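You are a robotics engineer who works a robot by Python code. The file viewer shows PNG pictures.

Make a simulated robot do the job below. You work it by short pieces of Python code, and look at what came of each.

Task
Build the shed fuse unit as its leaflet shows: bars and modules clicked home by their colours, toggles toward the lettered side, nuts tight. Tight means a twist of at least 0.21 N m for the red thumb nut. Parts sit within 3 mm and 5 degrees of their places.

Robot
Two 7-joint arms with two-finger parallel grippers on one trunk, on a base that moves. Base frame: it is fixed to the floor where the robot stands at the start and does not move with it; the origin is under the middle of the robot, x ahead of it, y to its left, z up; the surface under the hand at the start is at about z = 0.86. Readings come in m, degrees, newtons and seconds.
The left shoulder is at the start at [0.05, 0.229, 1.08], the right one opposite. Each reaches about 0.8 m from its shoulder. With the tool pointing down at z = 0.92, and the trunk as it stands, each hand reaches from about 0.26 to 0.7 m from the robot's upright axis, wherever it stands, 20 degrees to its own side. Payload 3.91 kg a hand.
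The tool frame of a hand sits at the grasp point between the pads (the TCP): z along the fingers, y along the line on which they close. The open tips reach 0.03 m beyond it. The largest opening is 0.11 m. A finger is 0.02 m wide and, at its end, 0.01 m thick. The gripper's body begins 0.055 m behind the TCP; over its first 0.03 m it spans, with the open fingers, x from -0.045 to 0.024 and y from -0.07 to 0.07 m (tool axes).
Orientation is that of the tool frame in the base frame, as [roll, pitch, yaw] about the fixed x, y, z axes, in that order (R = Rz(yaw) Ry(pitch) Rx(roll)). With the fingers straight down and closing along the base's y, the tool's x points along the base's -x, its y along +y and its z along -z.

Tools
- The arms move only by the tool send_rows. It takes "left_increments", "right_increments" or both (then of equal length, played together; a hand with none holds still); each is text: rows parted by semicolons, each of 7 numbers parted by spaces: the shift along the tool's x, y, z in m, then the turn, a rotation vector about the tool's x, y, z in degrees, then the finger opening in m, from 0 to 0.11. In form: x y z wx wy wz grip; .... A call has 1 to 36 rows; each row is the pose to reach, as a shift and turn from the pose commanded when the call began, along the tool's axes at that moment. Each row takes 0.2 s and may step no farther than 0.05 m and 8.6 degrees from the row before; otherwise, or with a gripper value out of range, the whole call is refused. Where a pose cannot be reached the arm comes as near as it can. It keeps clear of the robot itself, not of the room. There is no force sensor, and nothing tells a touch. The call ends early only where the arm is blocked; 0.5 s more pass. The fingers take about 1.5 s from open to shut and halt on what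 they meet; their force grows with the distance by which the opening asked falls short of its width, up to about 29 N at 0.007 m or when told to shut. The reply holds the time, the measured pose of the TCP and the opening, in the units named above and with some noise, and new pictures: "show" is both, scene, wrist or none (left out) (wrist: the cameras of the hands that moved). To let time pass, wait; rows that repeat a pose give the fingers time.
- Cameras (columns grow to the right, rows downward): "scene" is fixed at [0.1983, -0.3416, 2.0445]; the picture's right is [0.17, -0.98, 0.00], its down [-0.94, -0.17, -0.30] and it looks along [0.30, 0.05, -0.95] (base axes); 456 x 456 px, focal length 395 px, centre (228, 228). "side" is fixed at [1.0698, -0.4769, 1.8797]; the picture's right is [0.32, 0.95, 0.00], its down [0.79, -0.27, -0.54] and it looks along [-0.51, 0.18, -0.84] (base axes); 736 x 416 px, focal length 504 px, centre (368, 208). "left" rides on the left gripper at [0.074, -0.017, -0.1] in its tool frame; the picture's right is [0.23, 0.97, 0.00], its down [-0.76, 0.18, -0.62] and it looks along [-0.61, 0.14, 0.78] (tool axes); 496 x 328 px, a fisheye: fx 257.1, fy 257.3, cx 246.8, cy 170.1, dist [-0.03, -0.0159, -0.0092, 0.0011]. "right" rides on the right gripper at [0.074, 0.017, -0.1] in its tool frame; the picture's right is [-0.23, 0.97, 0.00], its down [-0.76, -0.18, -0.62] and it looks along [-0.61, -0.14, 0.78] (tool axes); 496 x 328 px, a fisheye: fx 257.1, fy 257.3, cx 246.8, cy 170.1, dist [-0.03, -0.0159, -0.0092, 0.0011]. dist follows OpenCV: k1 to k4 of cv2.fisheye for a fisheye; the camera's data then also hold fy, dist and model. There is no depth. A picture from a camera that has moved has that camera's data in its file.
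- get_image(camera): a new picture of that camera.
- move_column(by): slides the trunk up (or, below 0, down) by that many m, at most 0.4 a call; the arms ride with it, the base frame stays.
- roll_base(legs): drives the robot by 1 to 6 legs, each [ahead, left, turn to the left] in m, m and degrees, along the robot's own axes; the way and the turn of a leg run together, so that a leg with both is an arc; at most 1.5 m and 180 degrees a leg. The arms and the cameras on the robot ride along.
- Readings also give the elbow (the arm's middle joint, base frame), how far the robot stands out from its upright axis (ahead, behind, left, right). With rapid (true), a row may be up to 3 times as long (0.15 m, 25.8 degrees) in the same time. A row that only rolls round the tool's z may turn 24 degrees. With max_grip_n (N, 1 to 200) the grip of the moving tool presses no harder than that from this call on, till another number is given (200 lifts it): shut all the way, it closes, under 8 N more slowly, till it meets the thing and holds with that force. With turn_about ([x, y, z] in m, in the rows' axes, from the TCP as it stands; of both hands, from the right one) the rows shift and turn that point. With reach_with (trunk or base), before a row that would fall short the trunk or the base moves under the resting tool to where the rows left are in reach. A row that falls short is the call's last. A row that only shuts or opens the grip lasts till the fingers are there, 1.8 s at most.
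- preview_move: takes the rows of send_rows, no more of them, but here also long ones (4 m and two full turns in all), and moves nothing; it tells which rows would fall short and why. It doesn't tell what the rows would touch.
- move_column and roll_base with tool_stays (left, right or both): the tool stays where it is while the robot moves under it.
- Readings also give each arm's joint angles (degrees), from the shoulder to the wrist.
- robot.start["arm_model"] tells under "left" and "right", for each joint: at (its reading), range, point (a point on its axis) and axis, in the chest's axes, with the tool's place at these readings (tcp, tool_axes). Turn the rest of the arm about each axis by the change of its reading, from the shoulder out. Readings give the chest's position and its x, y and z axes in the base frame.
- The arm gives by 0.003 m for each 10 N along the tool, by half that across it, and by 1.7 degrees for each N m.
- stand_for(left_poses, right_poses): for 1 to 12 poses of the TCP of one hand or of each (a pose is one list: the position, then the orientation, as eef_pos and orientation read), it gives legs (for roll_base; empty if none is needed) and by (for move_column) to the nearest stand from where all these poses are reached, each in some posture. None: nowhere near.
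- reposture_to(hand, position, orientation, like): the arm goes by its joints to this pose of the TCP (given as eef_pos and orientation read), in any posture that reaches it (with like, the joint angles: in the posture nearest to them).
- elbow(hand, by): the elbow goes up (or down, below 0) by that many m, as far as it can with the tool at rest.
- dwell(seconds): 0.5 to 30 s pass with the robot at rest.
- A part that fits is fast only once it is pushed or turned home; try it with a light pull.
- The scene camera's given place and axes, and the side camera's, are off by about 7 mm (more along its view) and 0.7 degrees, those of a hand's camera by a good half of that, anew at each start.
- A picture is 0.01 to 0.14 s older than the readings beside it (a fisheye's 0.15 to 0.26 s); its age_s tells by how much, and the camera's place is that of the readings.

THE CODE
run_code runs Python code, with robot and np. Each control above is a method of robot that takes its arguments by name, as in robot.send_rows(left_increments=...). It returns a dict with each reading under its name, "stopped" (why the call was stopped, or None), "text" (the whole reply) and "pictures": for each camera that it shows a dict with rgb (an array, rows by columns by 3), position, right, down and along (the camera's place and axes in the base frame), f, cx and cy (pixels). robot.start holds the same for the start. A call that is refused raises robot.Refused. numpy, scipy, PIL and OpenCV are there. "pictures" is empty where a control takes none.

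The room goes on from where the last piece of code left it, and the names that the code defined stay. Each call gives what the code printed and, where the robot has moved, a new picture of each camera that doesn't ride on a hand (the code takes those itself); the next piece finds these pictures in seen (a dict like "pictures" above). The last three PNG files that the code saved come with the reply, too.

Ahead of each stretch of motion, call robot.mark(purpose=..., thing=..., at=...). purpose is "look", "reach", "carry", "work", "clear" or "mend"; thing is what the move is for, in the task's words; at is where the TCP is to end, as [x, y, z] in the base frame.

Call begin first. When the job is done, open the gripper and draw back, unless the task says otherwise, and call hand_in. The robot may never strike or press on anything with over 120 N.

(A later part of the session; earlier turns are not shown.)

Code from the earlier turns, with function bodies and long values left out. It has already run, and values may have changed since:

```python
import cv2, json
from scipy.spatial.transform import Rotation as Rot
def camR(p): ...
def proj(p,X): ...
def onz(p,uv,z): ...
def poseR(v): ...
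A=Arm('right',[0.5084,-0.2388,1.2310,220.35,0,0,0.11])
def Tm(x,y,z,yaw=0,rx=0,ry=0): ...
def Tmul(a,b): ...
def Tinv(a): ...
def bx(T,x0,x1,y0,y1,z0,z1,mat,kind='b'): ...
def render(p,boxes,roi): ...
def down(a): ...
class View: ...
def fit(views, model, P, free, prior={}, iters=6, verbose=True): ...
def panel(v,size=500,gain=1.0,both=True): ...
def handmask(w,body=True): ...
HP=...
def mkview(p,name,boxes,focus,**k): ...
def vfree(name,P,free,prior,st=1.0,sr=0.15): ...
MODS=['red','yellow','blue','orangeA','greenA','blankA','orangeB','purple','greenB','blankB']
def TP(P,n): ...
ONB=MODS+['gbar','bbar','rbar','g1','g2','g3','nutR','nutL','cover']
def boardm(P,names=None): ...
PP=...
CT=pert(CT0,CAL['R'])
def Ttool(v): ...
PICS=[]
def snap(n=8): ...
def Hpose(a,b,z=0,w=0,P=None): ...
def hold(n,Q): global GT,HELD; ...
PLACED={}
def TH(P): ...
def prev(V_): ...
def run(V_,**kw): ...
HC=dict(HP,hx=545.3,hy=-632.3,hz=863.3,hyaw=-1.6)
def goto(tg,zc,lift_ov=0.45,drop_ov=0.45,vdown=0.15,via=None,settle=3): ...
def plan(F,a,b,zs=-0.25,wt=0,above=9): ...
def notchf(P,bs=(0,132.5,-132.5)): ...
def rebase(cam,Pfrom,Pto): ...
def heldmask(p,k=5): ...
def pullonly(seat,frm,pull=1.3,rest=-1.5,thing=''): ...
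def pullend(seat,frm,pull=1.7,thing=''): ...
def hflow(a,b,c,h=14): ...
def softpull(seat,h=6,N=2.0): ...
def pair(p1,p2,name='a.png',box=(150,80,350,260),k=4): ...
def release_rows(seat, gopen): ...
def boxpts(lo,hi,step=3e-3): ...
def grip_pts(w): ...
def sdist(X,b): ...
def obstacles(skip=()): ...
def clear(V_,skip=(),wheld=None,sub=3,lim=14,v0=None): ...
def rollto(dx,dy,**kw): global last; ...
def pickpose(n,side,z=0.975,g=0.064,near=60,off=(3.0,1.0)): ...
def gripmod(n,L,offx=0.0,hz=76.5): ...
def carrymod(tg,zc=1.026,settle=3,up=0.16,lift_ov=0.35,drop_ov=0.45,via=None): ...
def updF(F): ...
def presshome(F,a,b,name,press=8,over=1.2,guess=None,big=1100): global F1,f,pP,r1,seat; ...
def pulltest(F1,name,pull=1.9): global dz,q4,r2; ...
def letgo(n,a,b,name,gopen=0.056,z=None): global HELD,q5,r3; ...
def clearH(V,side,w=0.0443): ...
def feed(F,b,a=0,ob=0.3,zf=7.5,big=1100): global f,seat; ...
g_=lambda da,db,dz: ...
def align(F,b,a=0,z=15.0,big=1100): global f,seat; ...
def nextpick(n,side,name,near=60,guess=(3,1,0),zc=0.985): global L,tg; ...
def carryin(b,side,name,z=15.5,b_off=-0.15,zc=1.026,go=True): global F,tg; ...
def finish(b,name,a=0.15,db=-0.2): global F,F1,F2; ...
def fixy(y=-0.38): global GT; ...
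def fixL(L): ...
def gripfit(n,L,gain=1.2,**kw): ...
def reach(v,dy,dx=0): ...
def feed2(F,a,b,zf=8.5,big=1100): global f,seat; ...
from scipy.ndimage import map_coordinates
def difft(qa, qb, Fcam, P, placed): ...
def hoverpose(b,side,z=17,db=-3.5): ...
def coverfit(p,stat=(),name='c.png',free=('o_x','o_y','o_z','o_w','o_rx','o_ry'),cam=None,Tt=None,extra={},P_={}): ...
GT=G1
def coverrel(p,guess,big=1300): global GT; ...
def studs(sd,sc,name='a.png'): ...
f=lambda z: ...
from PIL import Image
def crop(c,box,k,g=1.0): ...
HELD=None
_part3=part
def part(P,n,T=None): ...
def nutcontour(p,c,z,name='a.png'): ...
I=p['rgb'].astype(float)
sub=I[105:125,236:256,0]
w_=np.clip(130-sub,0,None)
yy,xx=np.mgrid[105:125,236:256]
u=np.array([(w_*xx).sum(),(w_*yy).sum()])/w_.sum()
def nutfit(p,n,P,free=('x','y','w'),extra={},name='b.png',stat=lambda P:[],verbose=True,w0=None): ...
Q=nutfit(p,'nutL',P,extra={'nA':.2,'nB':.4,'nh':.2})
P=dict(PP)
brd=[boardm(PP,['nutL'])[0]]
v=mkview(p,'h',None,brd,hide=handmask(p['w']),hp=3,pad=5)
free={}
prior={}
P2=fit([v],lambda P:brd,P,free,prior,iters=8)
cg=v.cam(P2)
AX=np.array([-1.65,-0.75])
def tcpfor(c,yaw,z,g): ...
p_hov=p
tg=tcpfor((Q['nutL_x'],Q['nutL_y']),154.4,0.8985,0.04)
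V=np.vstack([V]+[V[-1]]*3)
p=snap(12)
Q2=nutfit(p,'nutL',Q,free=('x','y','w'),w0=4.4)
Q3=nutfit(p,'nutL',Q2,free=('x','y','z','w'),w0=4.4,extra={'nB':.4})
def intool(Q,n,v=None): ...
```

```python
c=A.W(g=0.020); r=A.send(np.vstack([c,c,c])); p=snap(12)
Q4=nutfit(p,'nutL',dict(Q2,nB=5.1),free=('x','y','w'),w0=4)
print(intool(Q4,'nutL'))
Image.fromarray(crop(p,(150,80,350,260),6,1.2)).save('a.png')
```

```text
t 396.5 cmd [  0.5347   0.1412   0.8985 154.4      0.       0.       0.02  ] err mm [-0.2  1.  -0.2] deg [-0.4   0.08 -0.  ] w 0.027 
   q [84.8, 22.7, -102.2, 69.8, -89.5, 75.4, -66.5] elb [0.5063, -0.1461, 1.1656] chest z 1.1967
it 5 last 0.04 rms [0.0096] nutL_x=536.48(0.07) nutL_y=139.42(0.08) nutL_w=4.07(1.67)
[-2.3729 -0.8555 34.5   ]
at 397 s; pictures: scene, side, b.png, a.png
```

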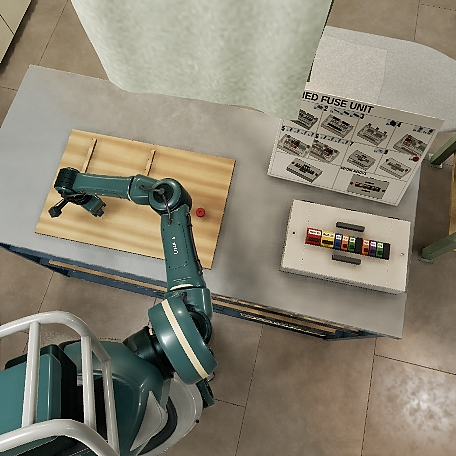

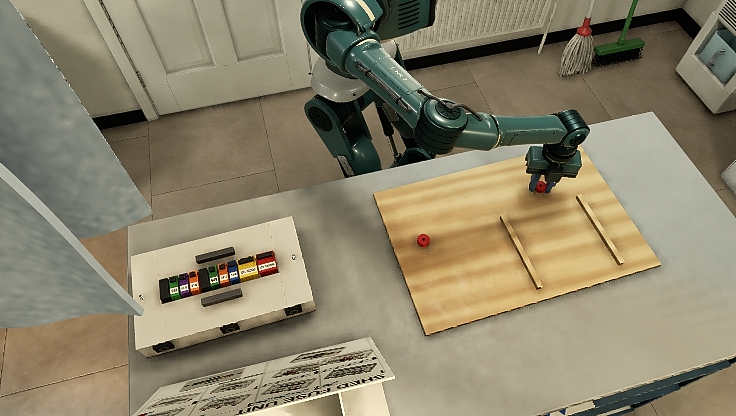

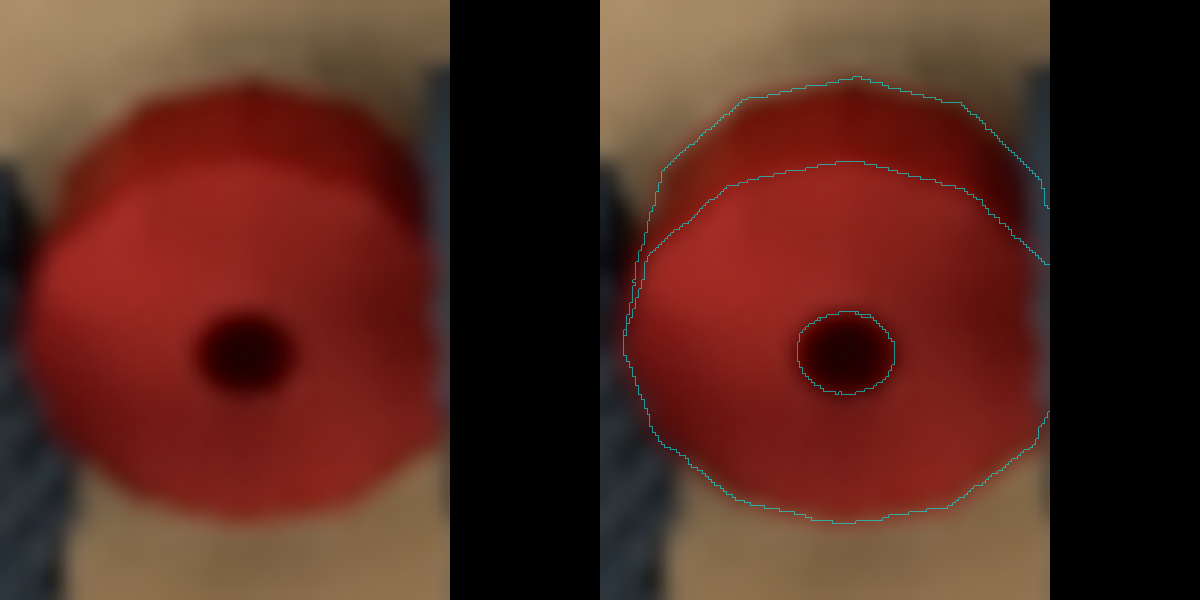

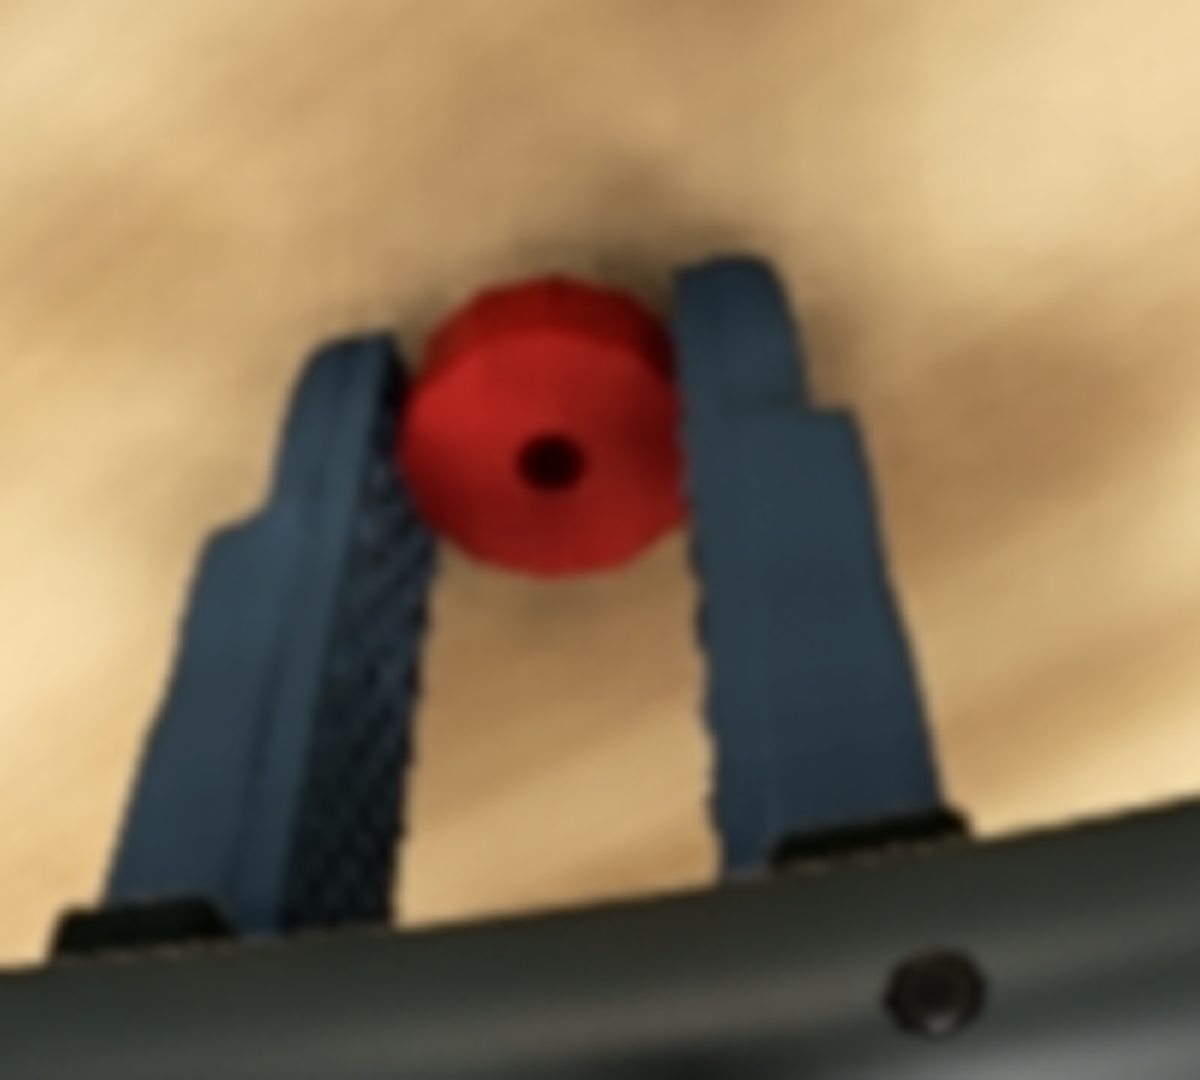

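```python
hold('nutL',Q4); ONB=[n for n in ONB if n!='nutL']; p_grip=p
sL=Hpose(0,157.5,65.5,0,HC)[1]; print(sL)
def tcpnut(c,yaw,z):
    v=A.W(p=(0,0,z),yaw=yaw); v[4]=v[5]=0; R=poseR(v); v[:2]=np.array(c)-R[:2,:2]@GT[1][:2]; return v
hov=tcpnut(sL[:2]-np.array([1.0,-1.0])*1e-3,160,0.999); print(np.round(hov,4))
V=goto(hov,0.999,lift_ov=0.7); clear(V,wheld=0.028); ok=prev(V); print(np.round(V[:8,:4],3))
if ok:
    robot.mark(purpose='carry',thing='red thumb nut',at=list(np.round([hov[0],hov[1],0.96],4)))
    r=run(V); p=snap(16); print(r["right joints allow a turn about the tool's z of"])
    Image.fromarray(crop(p,(0,0,496,328),2.8,1.1)).save('a.png'); Image.fromarray(crop(p,(200,90,290,190),11,1.1)).save('b.png')
```

```text
in hand: origin [-2.37 -0.86 34.5 ] 
 [[-0.8689  0.495   0.    ]
 [ 0.495   0.8689  0.    ]
 [ 0.      0.     -1.    ]]
[ 0.5502 -0.4742  0.9295]
[  0.5473  -0.4715   0.999  160.       0.       0.       0.02  ]
board/finger 4.5@0.0; board/held 5.3@0.0
21 rows: every row is in reach
[[  0.535   0.141   0.907 154.4  ]
 [  0.535   0.139   0.931 154.417]
 [  0.535   0.12    0.963 154.595]
 [  0.536   0.081   0.989 154.951]
 [  0.537   0.038   0.999 155.339]
 [  0.538  -0.004   0.999 155.728]
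 [  0.539  -0.047   0.999 156.116]
 [  0.539  -0.089   0.999 156.505]]
t 400.8 cmd [  0.5473  -0.4715   0.999  160.       0.       0.       0.02  ] err mm [1.8 0.  1.9] deg [-0.19  0.07  0.2 ] w 0.027 
   q [101.6, 125.6, -95.6, 107.0, -95.5, 95.9, -138.4] elb [0.2647, -0.5617, 1.166] chest z 1.1991
[310.0, -30.0]
at 401 s; pictures: scene, side, a.png, b.png
```

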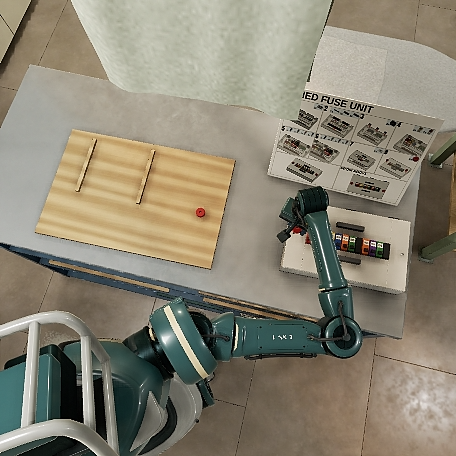

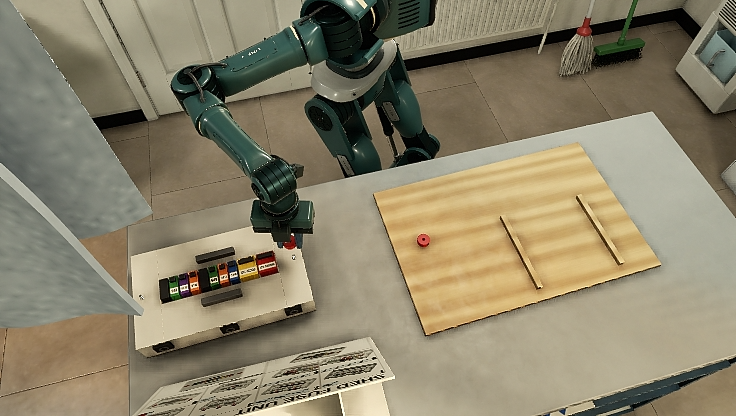

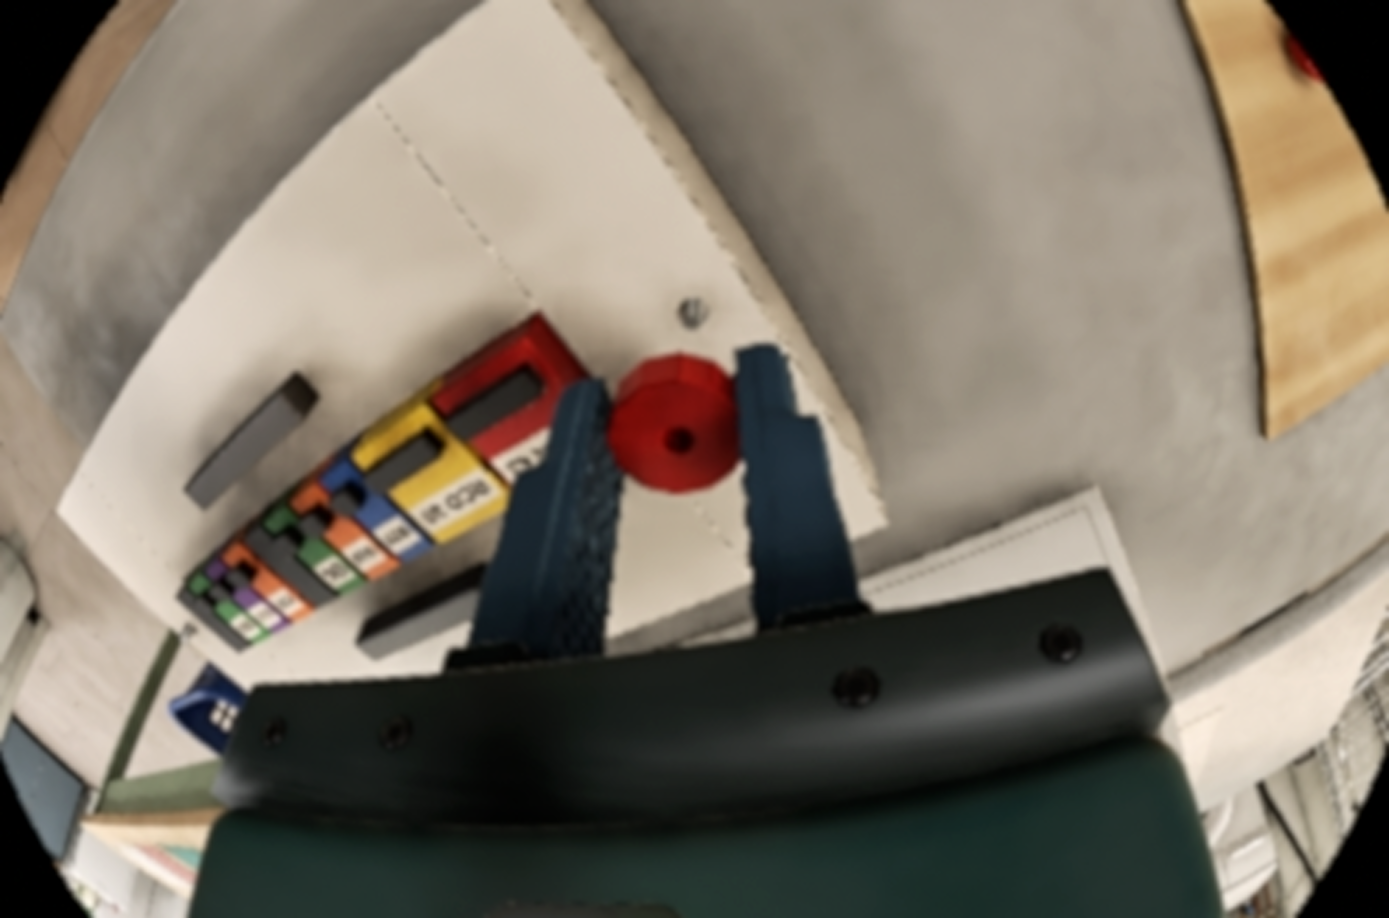

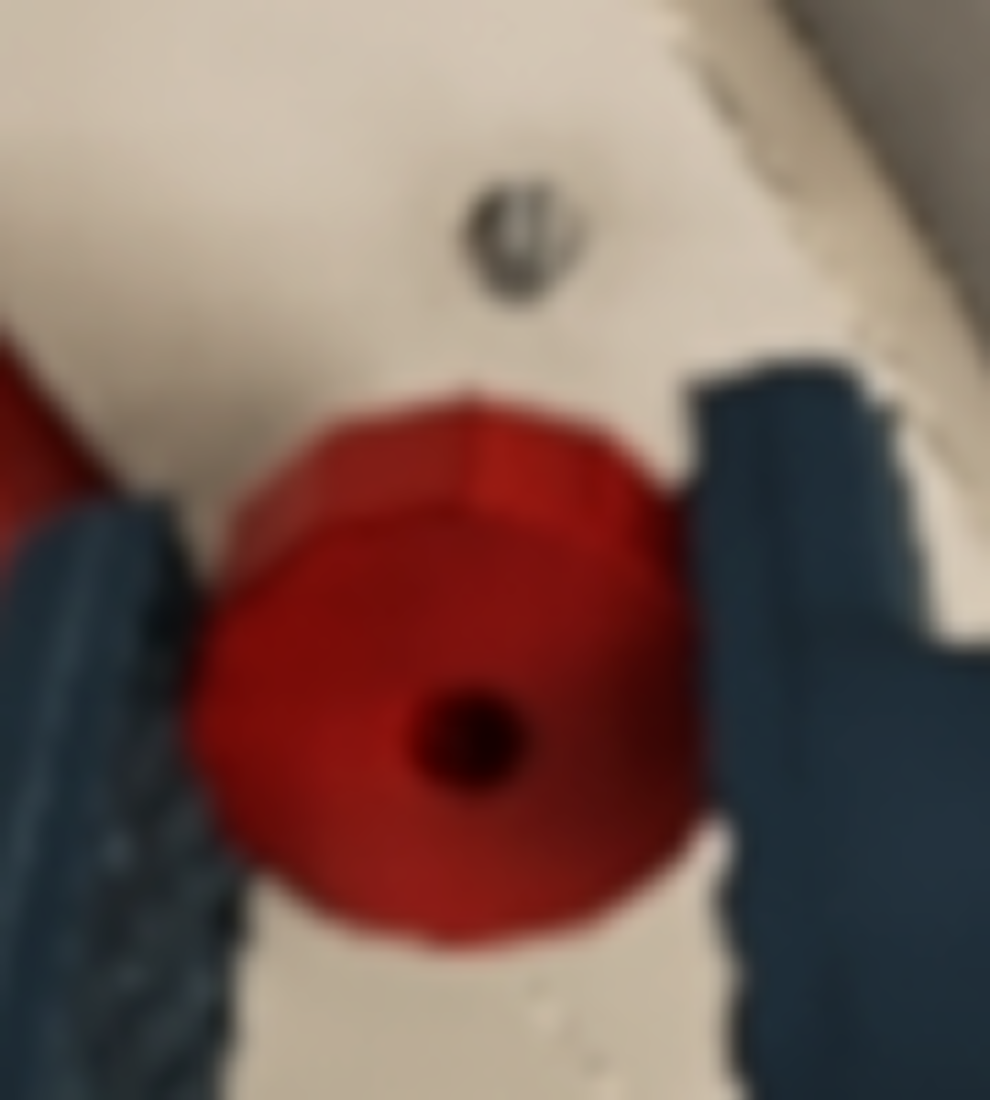

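```python
def unit(P):
    T=TH(P); b=[]
    for n,(a,b_,z,w) in PLACED.items():
        if n in MODS: b+=[x for x in part(P,n,Hpose(a,b_,z,w,P))[3:]]
    b+=part(P,'cover',Hpose(P['c_a'],P['c_b'],P['c_z'],P['c_w'],P))
    b.append(bx(T,-P['wa'],P['wa'],-P['wb'],P['wb'],-4,P['wh'],'wall'))
    for sg in(1,-1):
        a0,b0=P['s_a%d'%sg],P['s_b%d'%sg]; b.append(bx(T,a0-P['sr'],a0+P['sr'],sg*157.5+b0-P['sr'],sg*157.5+b0+P['sr'],40,P['sh'],'stud','c'))
    return b
U=dict(PP); U.update(HP); U.update({k:HC[k] for k in('hx','hy','hz','hyaw')}); U.update(c_a=0.,c_b=-.4,c_z=50.7,c_w=-.2); U.update({'s_a1':0.,'s_b1':0.,'s_a-1':0.,'s_b-1':0.}); U['hr']=4.5
def heldm(p):
    hm=handmask(p['w'])
    if HELD:
        hb=part(PP,HELD,Tmul(Ttool(p['cmd']),GT)); hm=hm|(cv2.dilate((down((render(p,hb,(0,0,496,328))>0).astype(np.float32))>0).astype(np.uint8),np.ones((5,5),np.uint8))>0)
    return hm
def unitfit(p,U,guess=(1,-1,3),extra={},name='a.png',steps=(2,1),big=1400):
    P={k:x for k,x in U.items() if not k.startswith('v_')}; p0=dict(p,position=p['position']+np.array(guess)*1e-3); hm=heldm(p)
    for stp in steps:
        v=mkview(p0,'h',None,unit(P),hide=hm,hp=2.5*stp,pad=5); free={}; prior={}; vfree('h',P,free,prior,5,0.3); free={k:stp*x for k,x in free.items()}
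        P=fit([v],unit,P,free|(extra if stp==1 else {}),prior,iters=8,verbose=(stp==1))
    cg=v.cam(P); Tt=Tmul((camR(cg).T,cg['position']),Tinv((camR(CT).T,CT['position'])))
    print('tool - cmd mm',np.round((Tt[1]-p['cmd'][:3])*1e3,2),'deg',np.round(Rot.from_matrix(Tt[0]@poseR(p['cmd']).T).as_rotvec(degrees=True),2))
    if HELD: print('nut in housing',np.round(Tmul(Tmul(Tinv(TH(P)),Tt),GT)[1]*1e3,2))
    w_,h_=v.roi[2]-v.roi[0],v.roi[3]-v.roi[1]; Image.fromarray(panel(v,big,1.0,both=False)[:int(big*h_/max(w_,h_)),:int(big*w_/max(w_,h_))]).save(name)
    return P,cg,Tt
print(PLACED)
P1,cg,Tt=unitfit(p,U,extra={'c_a':.3,'c_b':.3,'c_z':.4,'c_w':.1})
```

```text
{'gbar': (68.6, -70, 0, 0), 'bbar': (68.6, 70, 0, 0), 'rbar': (-68.5, 0, 0, 0), 'g1': (103.7, 130, 20.9, 0), 'g2': (103.7, 0, 20.6, 0), 'g3': (103.7, -130, 20.6, 0), 'red': (0, 100, 0.7, 0), 'yellow': (0, 60, 0.7, 0), 'blue': (0, 30, 0.7, 0), 'orangeA': (0, 10, 0.7, 0), 'greenA': (0, -10, 0.7, 0), 'blankB': (0, -30, 0.7, 0), 'orangeB': (0, -50, 0.7, 0), 'purple': (0, -70, 0.7, 0), 'greenB': (0, -90, 0.7, 0), 'blankA': (0, -110, 0.7, 0), 'cover': (0, 0, 50.7, 0)}
it 8 last 0.61 rms [0.0201] v_h_0=-1.68(0.07) v_h_1=-2.63(0.11) v_h_2=-0.74(0.06) v_h_3=-0.08(0.03) v_h_4=-0.02(0.02) v_h_5=-0.49(0.02) c_a=0.81(0.06) c_b=0.54(0.08) c_z=51.07(0.08) c_w=0.24(0.03)
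tool - cmd mm [-1.91 -1.12  2.08] deg [-0.31  0.12  0.37]
nut in housing [ -2.96 157.13 102.58]
at 401 s; pictures: a.png
```

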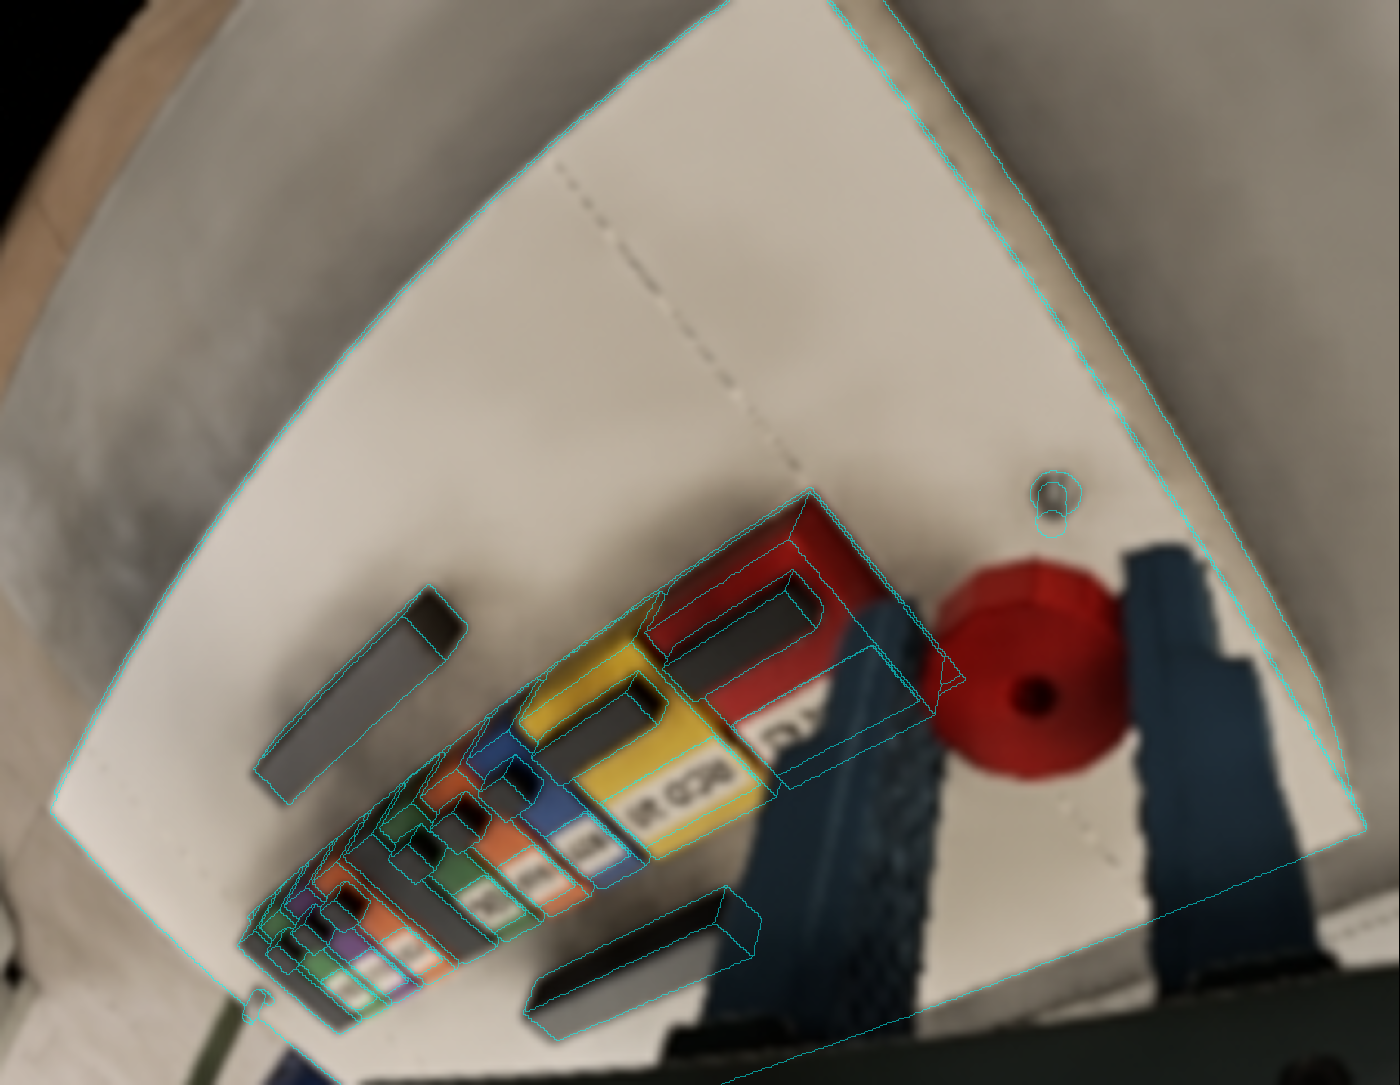

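```python
p=snap(30)
def zoom(p,cam,P,sg,r=14,k=25):
    u=proj(cam,Hpose(0,157.5*sg,57,0,P)[1][None])[0]; x,y=int(round(u[0])),int(round(u[1]))
    a=p['rgb'][y-r:y+r,x-r:x+r].astype(np.float32); a=(a-np.percentile(a,1))/(np.percentile(a,99.7)-np.percentile(a,1))
    im=cv2.resize((np.clip(a,0,1)*255).astype(np.uint8),None,fx=k,fy=k,interpolation=cv2.INTER_CUBIC); o=im.copy()
    th=np.linspace(0,2*np.pi,40)
    for z,rr,col in((54,4.5,(0,255,255)),(54,2.5,(0,255,0)),(60,2.5,(255,255,0)),(65.5,2.5,(255,0,0))):
        X=np.array([Hpose(rr*np.cos(t),157.5*sg+rr*np.sin(t),z,0,P)[1] for t in th]); uv=(proj(cam,X)-[x-r,y-r]+.5)*k
        cv2.polylines(o,[uv.astype(np.int32)],True,col,1)
    return np.vstack([im,o])
Image.fromarray(np.hstack([zoom(p,cg,P1,1),zoom(p,cg,P1,-1)])).save('a.png')
print(len(PICS)); print([(i,np.round(q['cmd'][:4],3).tolist()) for i,q in enumerate(PICS) if q['cmd'][1]<-0.45 and q['cmd'][1]>-0.53][:30])
```

```text
160
[(29, [0.654, -0.503, 0.958, 88.4]), (30, [0.653, -0.502, 0.944, 88.532]), (31, [0.653, -0.502, 0.918, 88.532]), (32, [0.653, -0.502, 0.923, 88.532]), (33, [0.653, -0.502, 0.92, 88.532]), (34, [0.653, -0.502, 0.926, 88.532]), (35, [0.653, -0.502, 0.926, 88.532]), (36, [0.653, -0.502, 0.924, 88.532]), (37, [0.653, -0.502, 0.923, 88.532]), (38, [0.653, -0.502, 0.931, 88.532]), (39, [0.653, -0.502, 0.924, 88.532]), (76, [0.549, -0.528, 0.948, -91.67]), (77, [0.549, -0.528, 0.932, -91.67]), (78, [0.549, -0.528, 0.943, -91.67]), (79, [0.549, -0.528, 0.943, -91.67]), (158, [0.547, -0.472, 0.999, 160.0]), (159, [0.547, -0.472, 0.999, 160.0])]
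at 401 s; pictures: a.png
```

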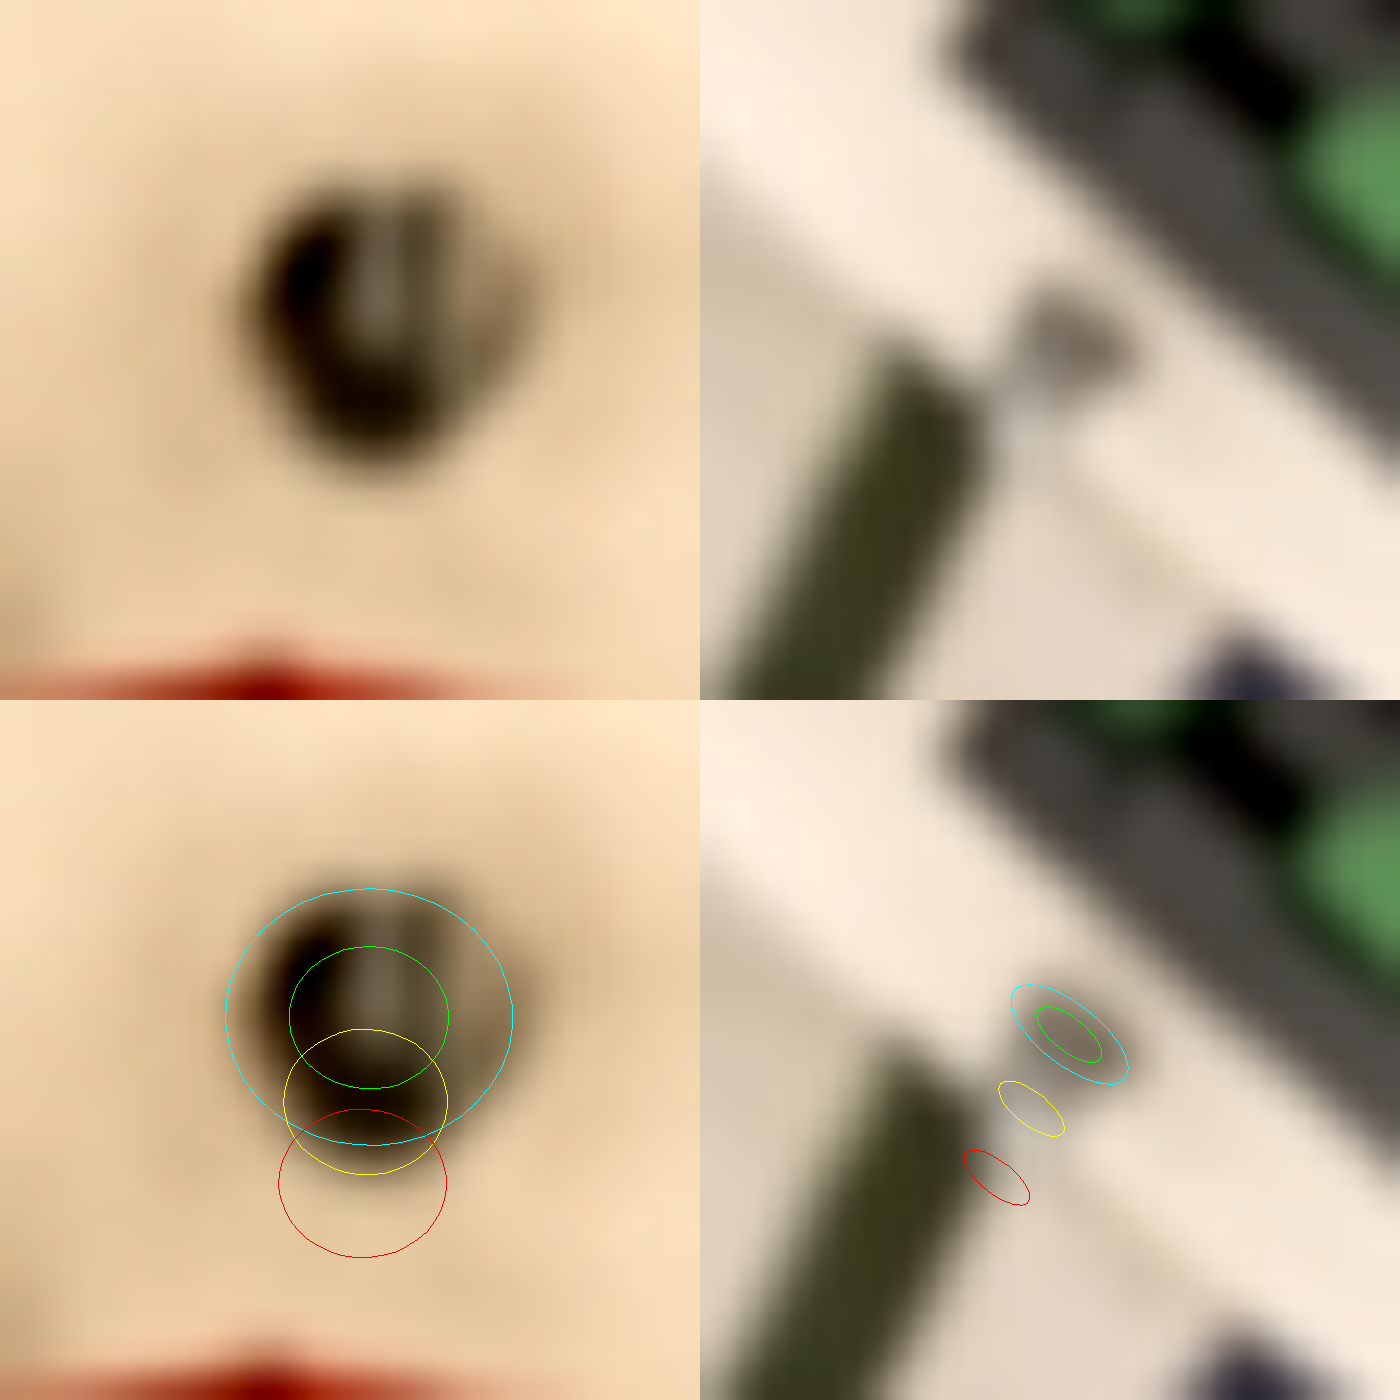

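```python
for i in range(140,160): print(i,np.round(PICS[i]['cmd'],3).tolist())
ims=[]
PH=dict(HP); PH.update({k:HC[k] for k in('hx','hy','hz','hyaw')})
for i in (29,31,76,77):
    q=PICS[i]
    for sg in(1,-1):
        u=proj(q,Hpose(0,157.5*sg,55,0,PH)[1][None])[0]; print(i,sg,np.round(u))
        x,y=int(u[0]),int(u[1])
        if 30<x<466 and 30<y<230: ims.append(crop(q,(x-30,y-30,x+30,y+30),8,1.2))
Image.fromarray(np.hstack(ims[:4])).save('a.png')
```

```text
140 [0.541, -0.718, 0.94, 88.18, 0.0, 0.0, 0.056]
141 [0.5, 0.192, 0.975, 89.685, 0.0, 0.0, 0.064]
142 [0.503, 0.191, 0.941, 89.616, 0.0, 0.0, 0.032]
143 [0.54, -0.741, 0.954, 87.759, -0.0, 0.0, 0.032]
144 [0.541, -0.741, 0.947, 87.759, -0.0, 0.0, 0.032]
145 [0.541, -0.741, 0.931, 87.759, 0.0, 0.0, 0.032]
146 [0.541, -0.741, 0.94, 87.759, -0.0, 0.0, 0.032]
147 [0.541, -0.741, 0.94, 87.759, -0.0, 0.0, 0.056]
148 [0.627, 0.114, 0.955, 87.808, 0.0, 0.0, 0.04]
149 [0.627, 0.117, 0.914, 88.062, 0.0, 0.0, 0.002]
150 [0.627, 0.117, 0.936, 88.062, 0.0, 0.0, 0.002]
151 [0.495, -0.628, 0.968, 88.297, 0.0, 0.0, 0.002]
152 [0.495, -0.628, 0.956, 88.297, 0.0, 0.0, 0.002]
153 [0.495, -0.628, 0.939, 88.297, 0.0, 0.0, 0.002]
154 [0.535, 0.138, 0.945, 150.0, 0.0, 0.0, 0.05]
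155 [0.535, 0.138, 0.945, 150.0, 0.0, 0.0, 0.05]
156 [0.535, 0.141, 0.898, 154.4, 0.0, 0.0, 0.04]
157 [0.535, 0.141, 0.898, 154.4, 0.0, 0.0, 0.02]
158 [0.547, -0.472, 0.999, 160.0, 0.0, 0.0, 0.02]
159 [0.547, -0.472, 0.999, 160.0, 0.0, 0.0, 0.02]
29 1 [ 95. 138.]
29 -1 [223. 310.]
31 1 [ 69. 173.]
31 -1 [222. 334.]
76 1 [261. 205.]
76 -1 [ 163. -111.]
77 1 [262. 221.]
77 -1 [ 162. -102.]
at 401 s; pictures: a.png
```

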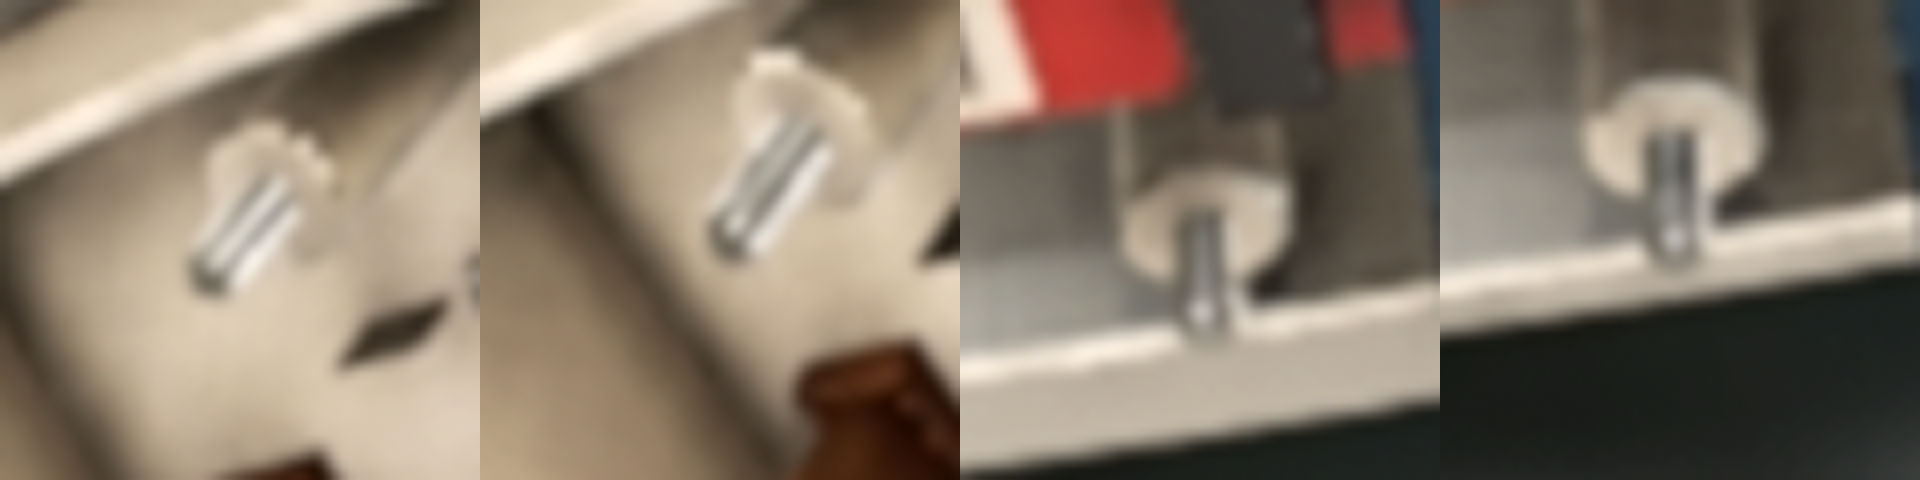

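```python
Image.fromarray(crop(PICS[148],(0,0,496,328),2.8,1.0)).save('a.png')
Image.fromarray(crop(PICS[150],(0,0,496,328),2.8,1.0)).save('b.png')
Image.fromarray(crop(PICS[141],(0,0,496,328),2.8,1.0)).save('c.png')
```

```text
at 401 s; pictures: a.png, b.png, c.png
```

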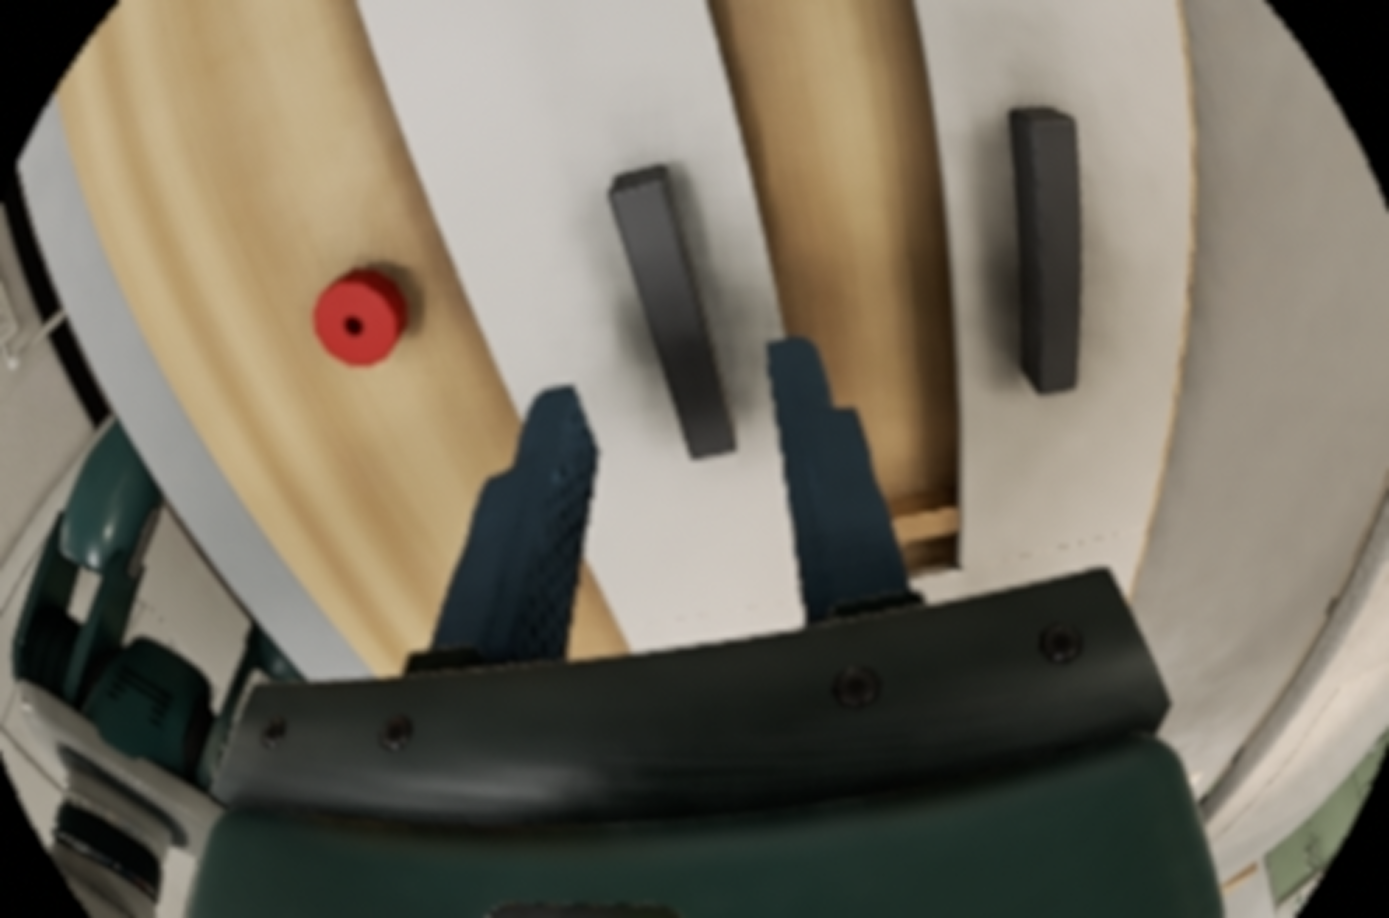

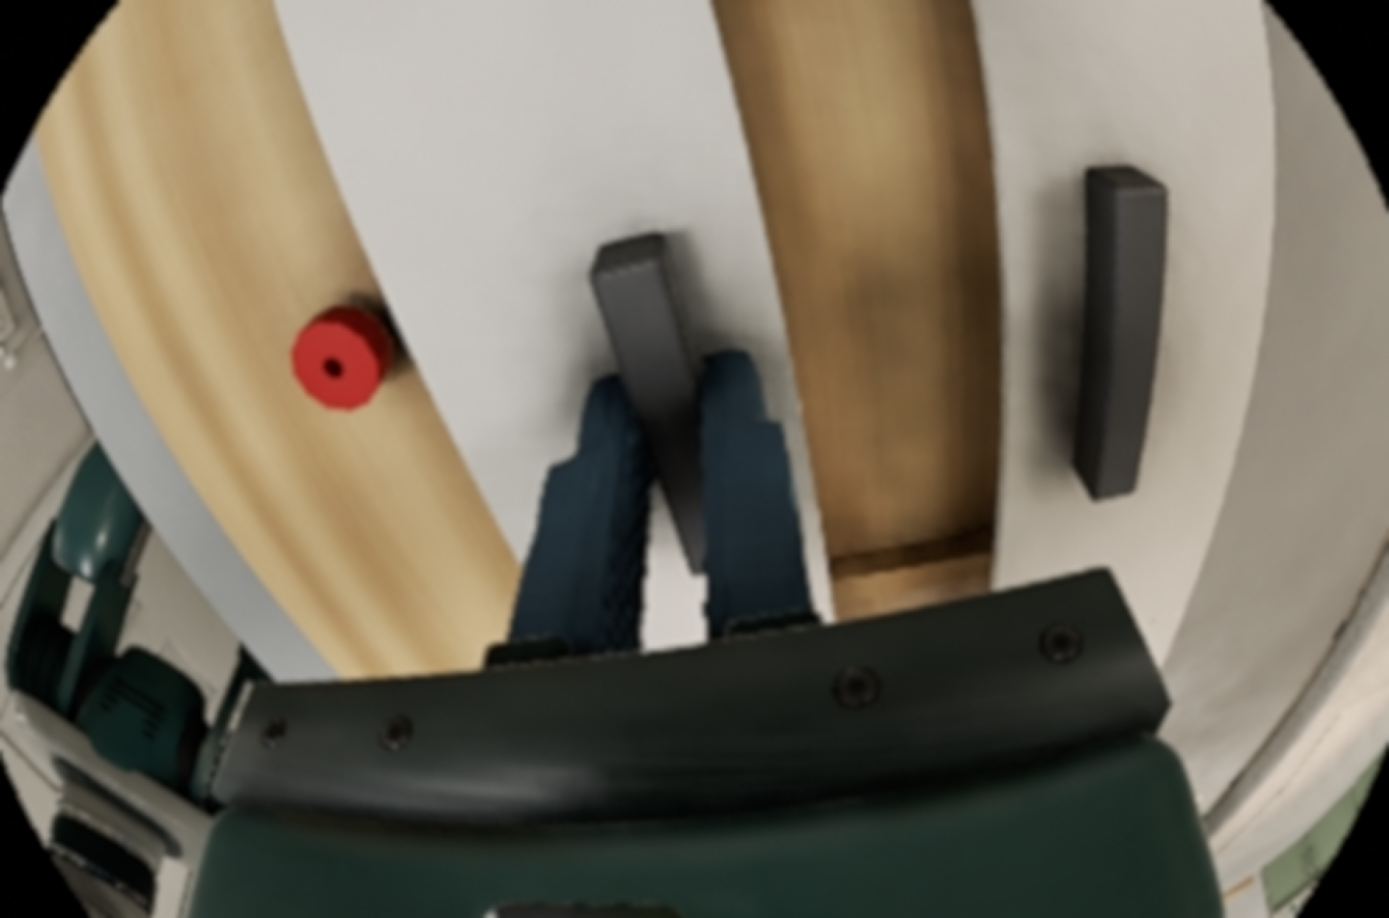

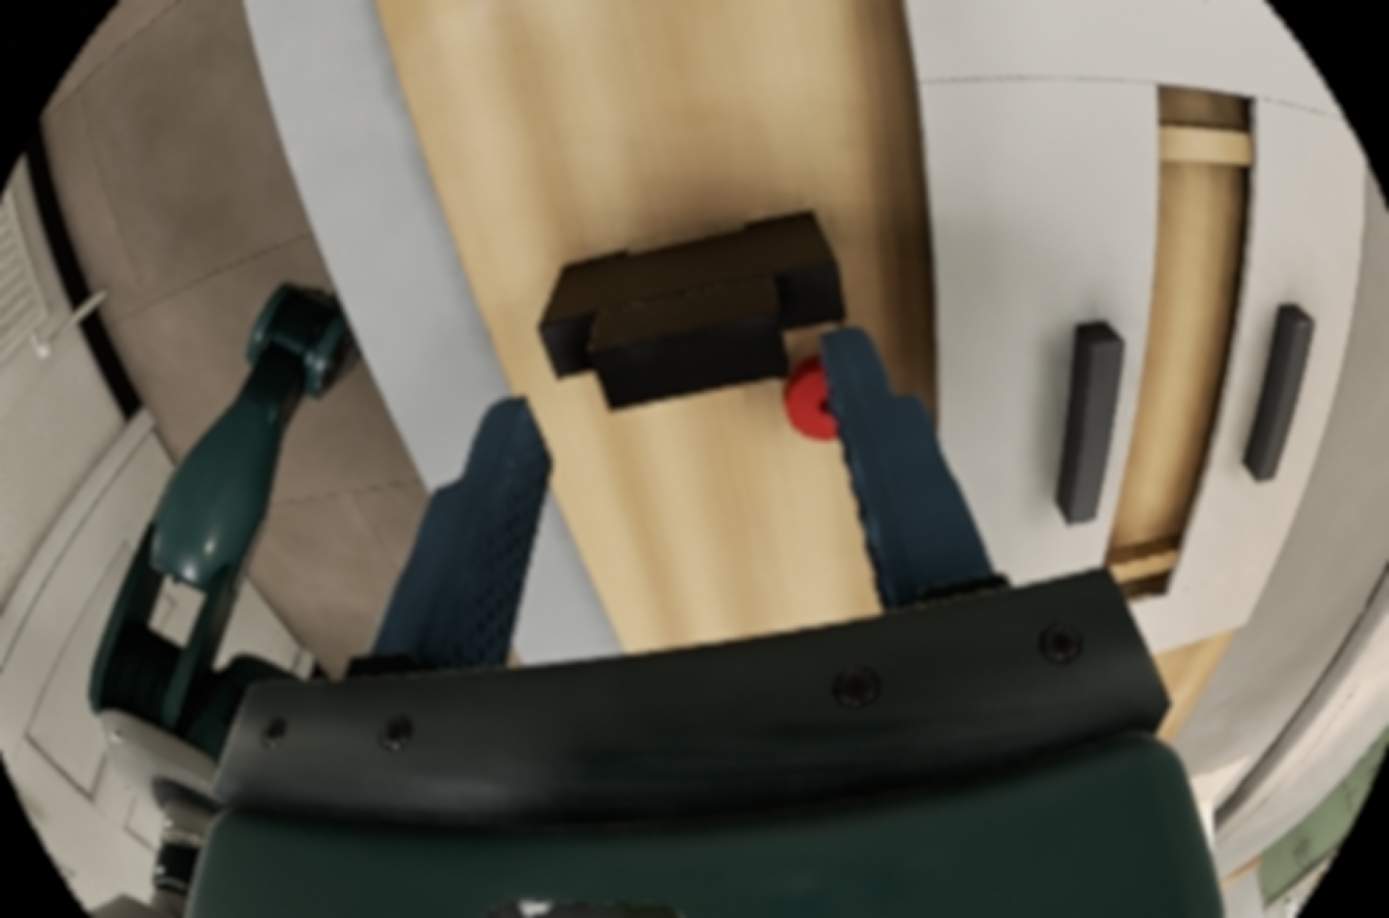

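```python
q=PICS[141]
Image.fromarray(np.hstack([crop(q,(400,20,470,100),10,1.0),crop(q,(380,150,450,230),10,1.0)])).save('a.png')
q=p_hov
Image.fromarray(np.hstack([crop(q,(345,75,405,155),10,1.0),crop(q,(385,160,445,240),10,1.0)])).save('b.png')
Image.fromarray(crop(p,(190,0,330,200),6,1.0)).save('c.png')
```

```text
at 401 s; pictures: a.png, b.png, c.png
```

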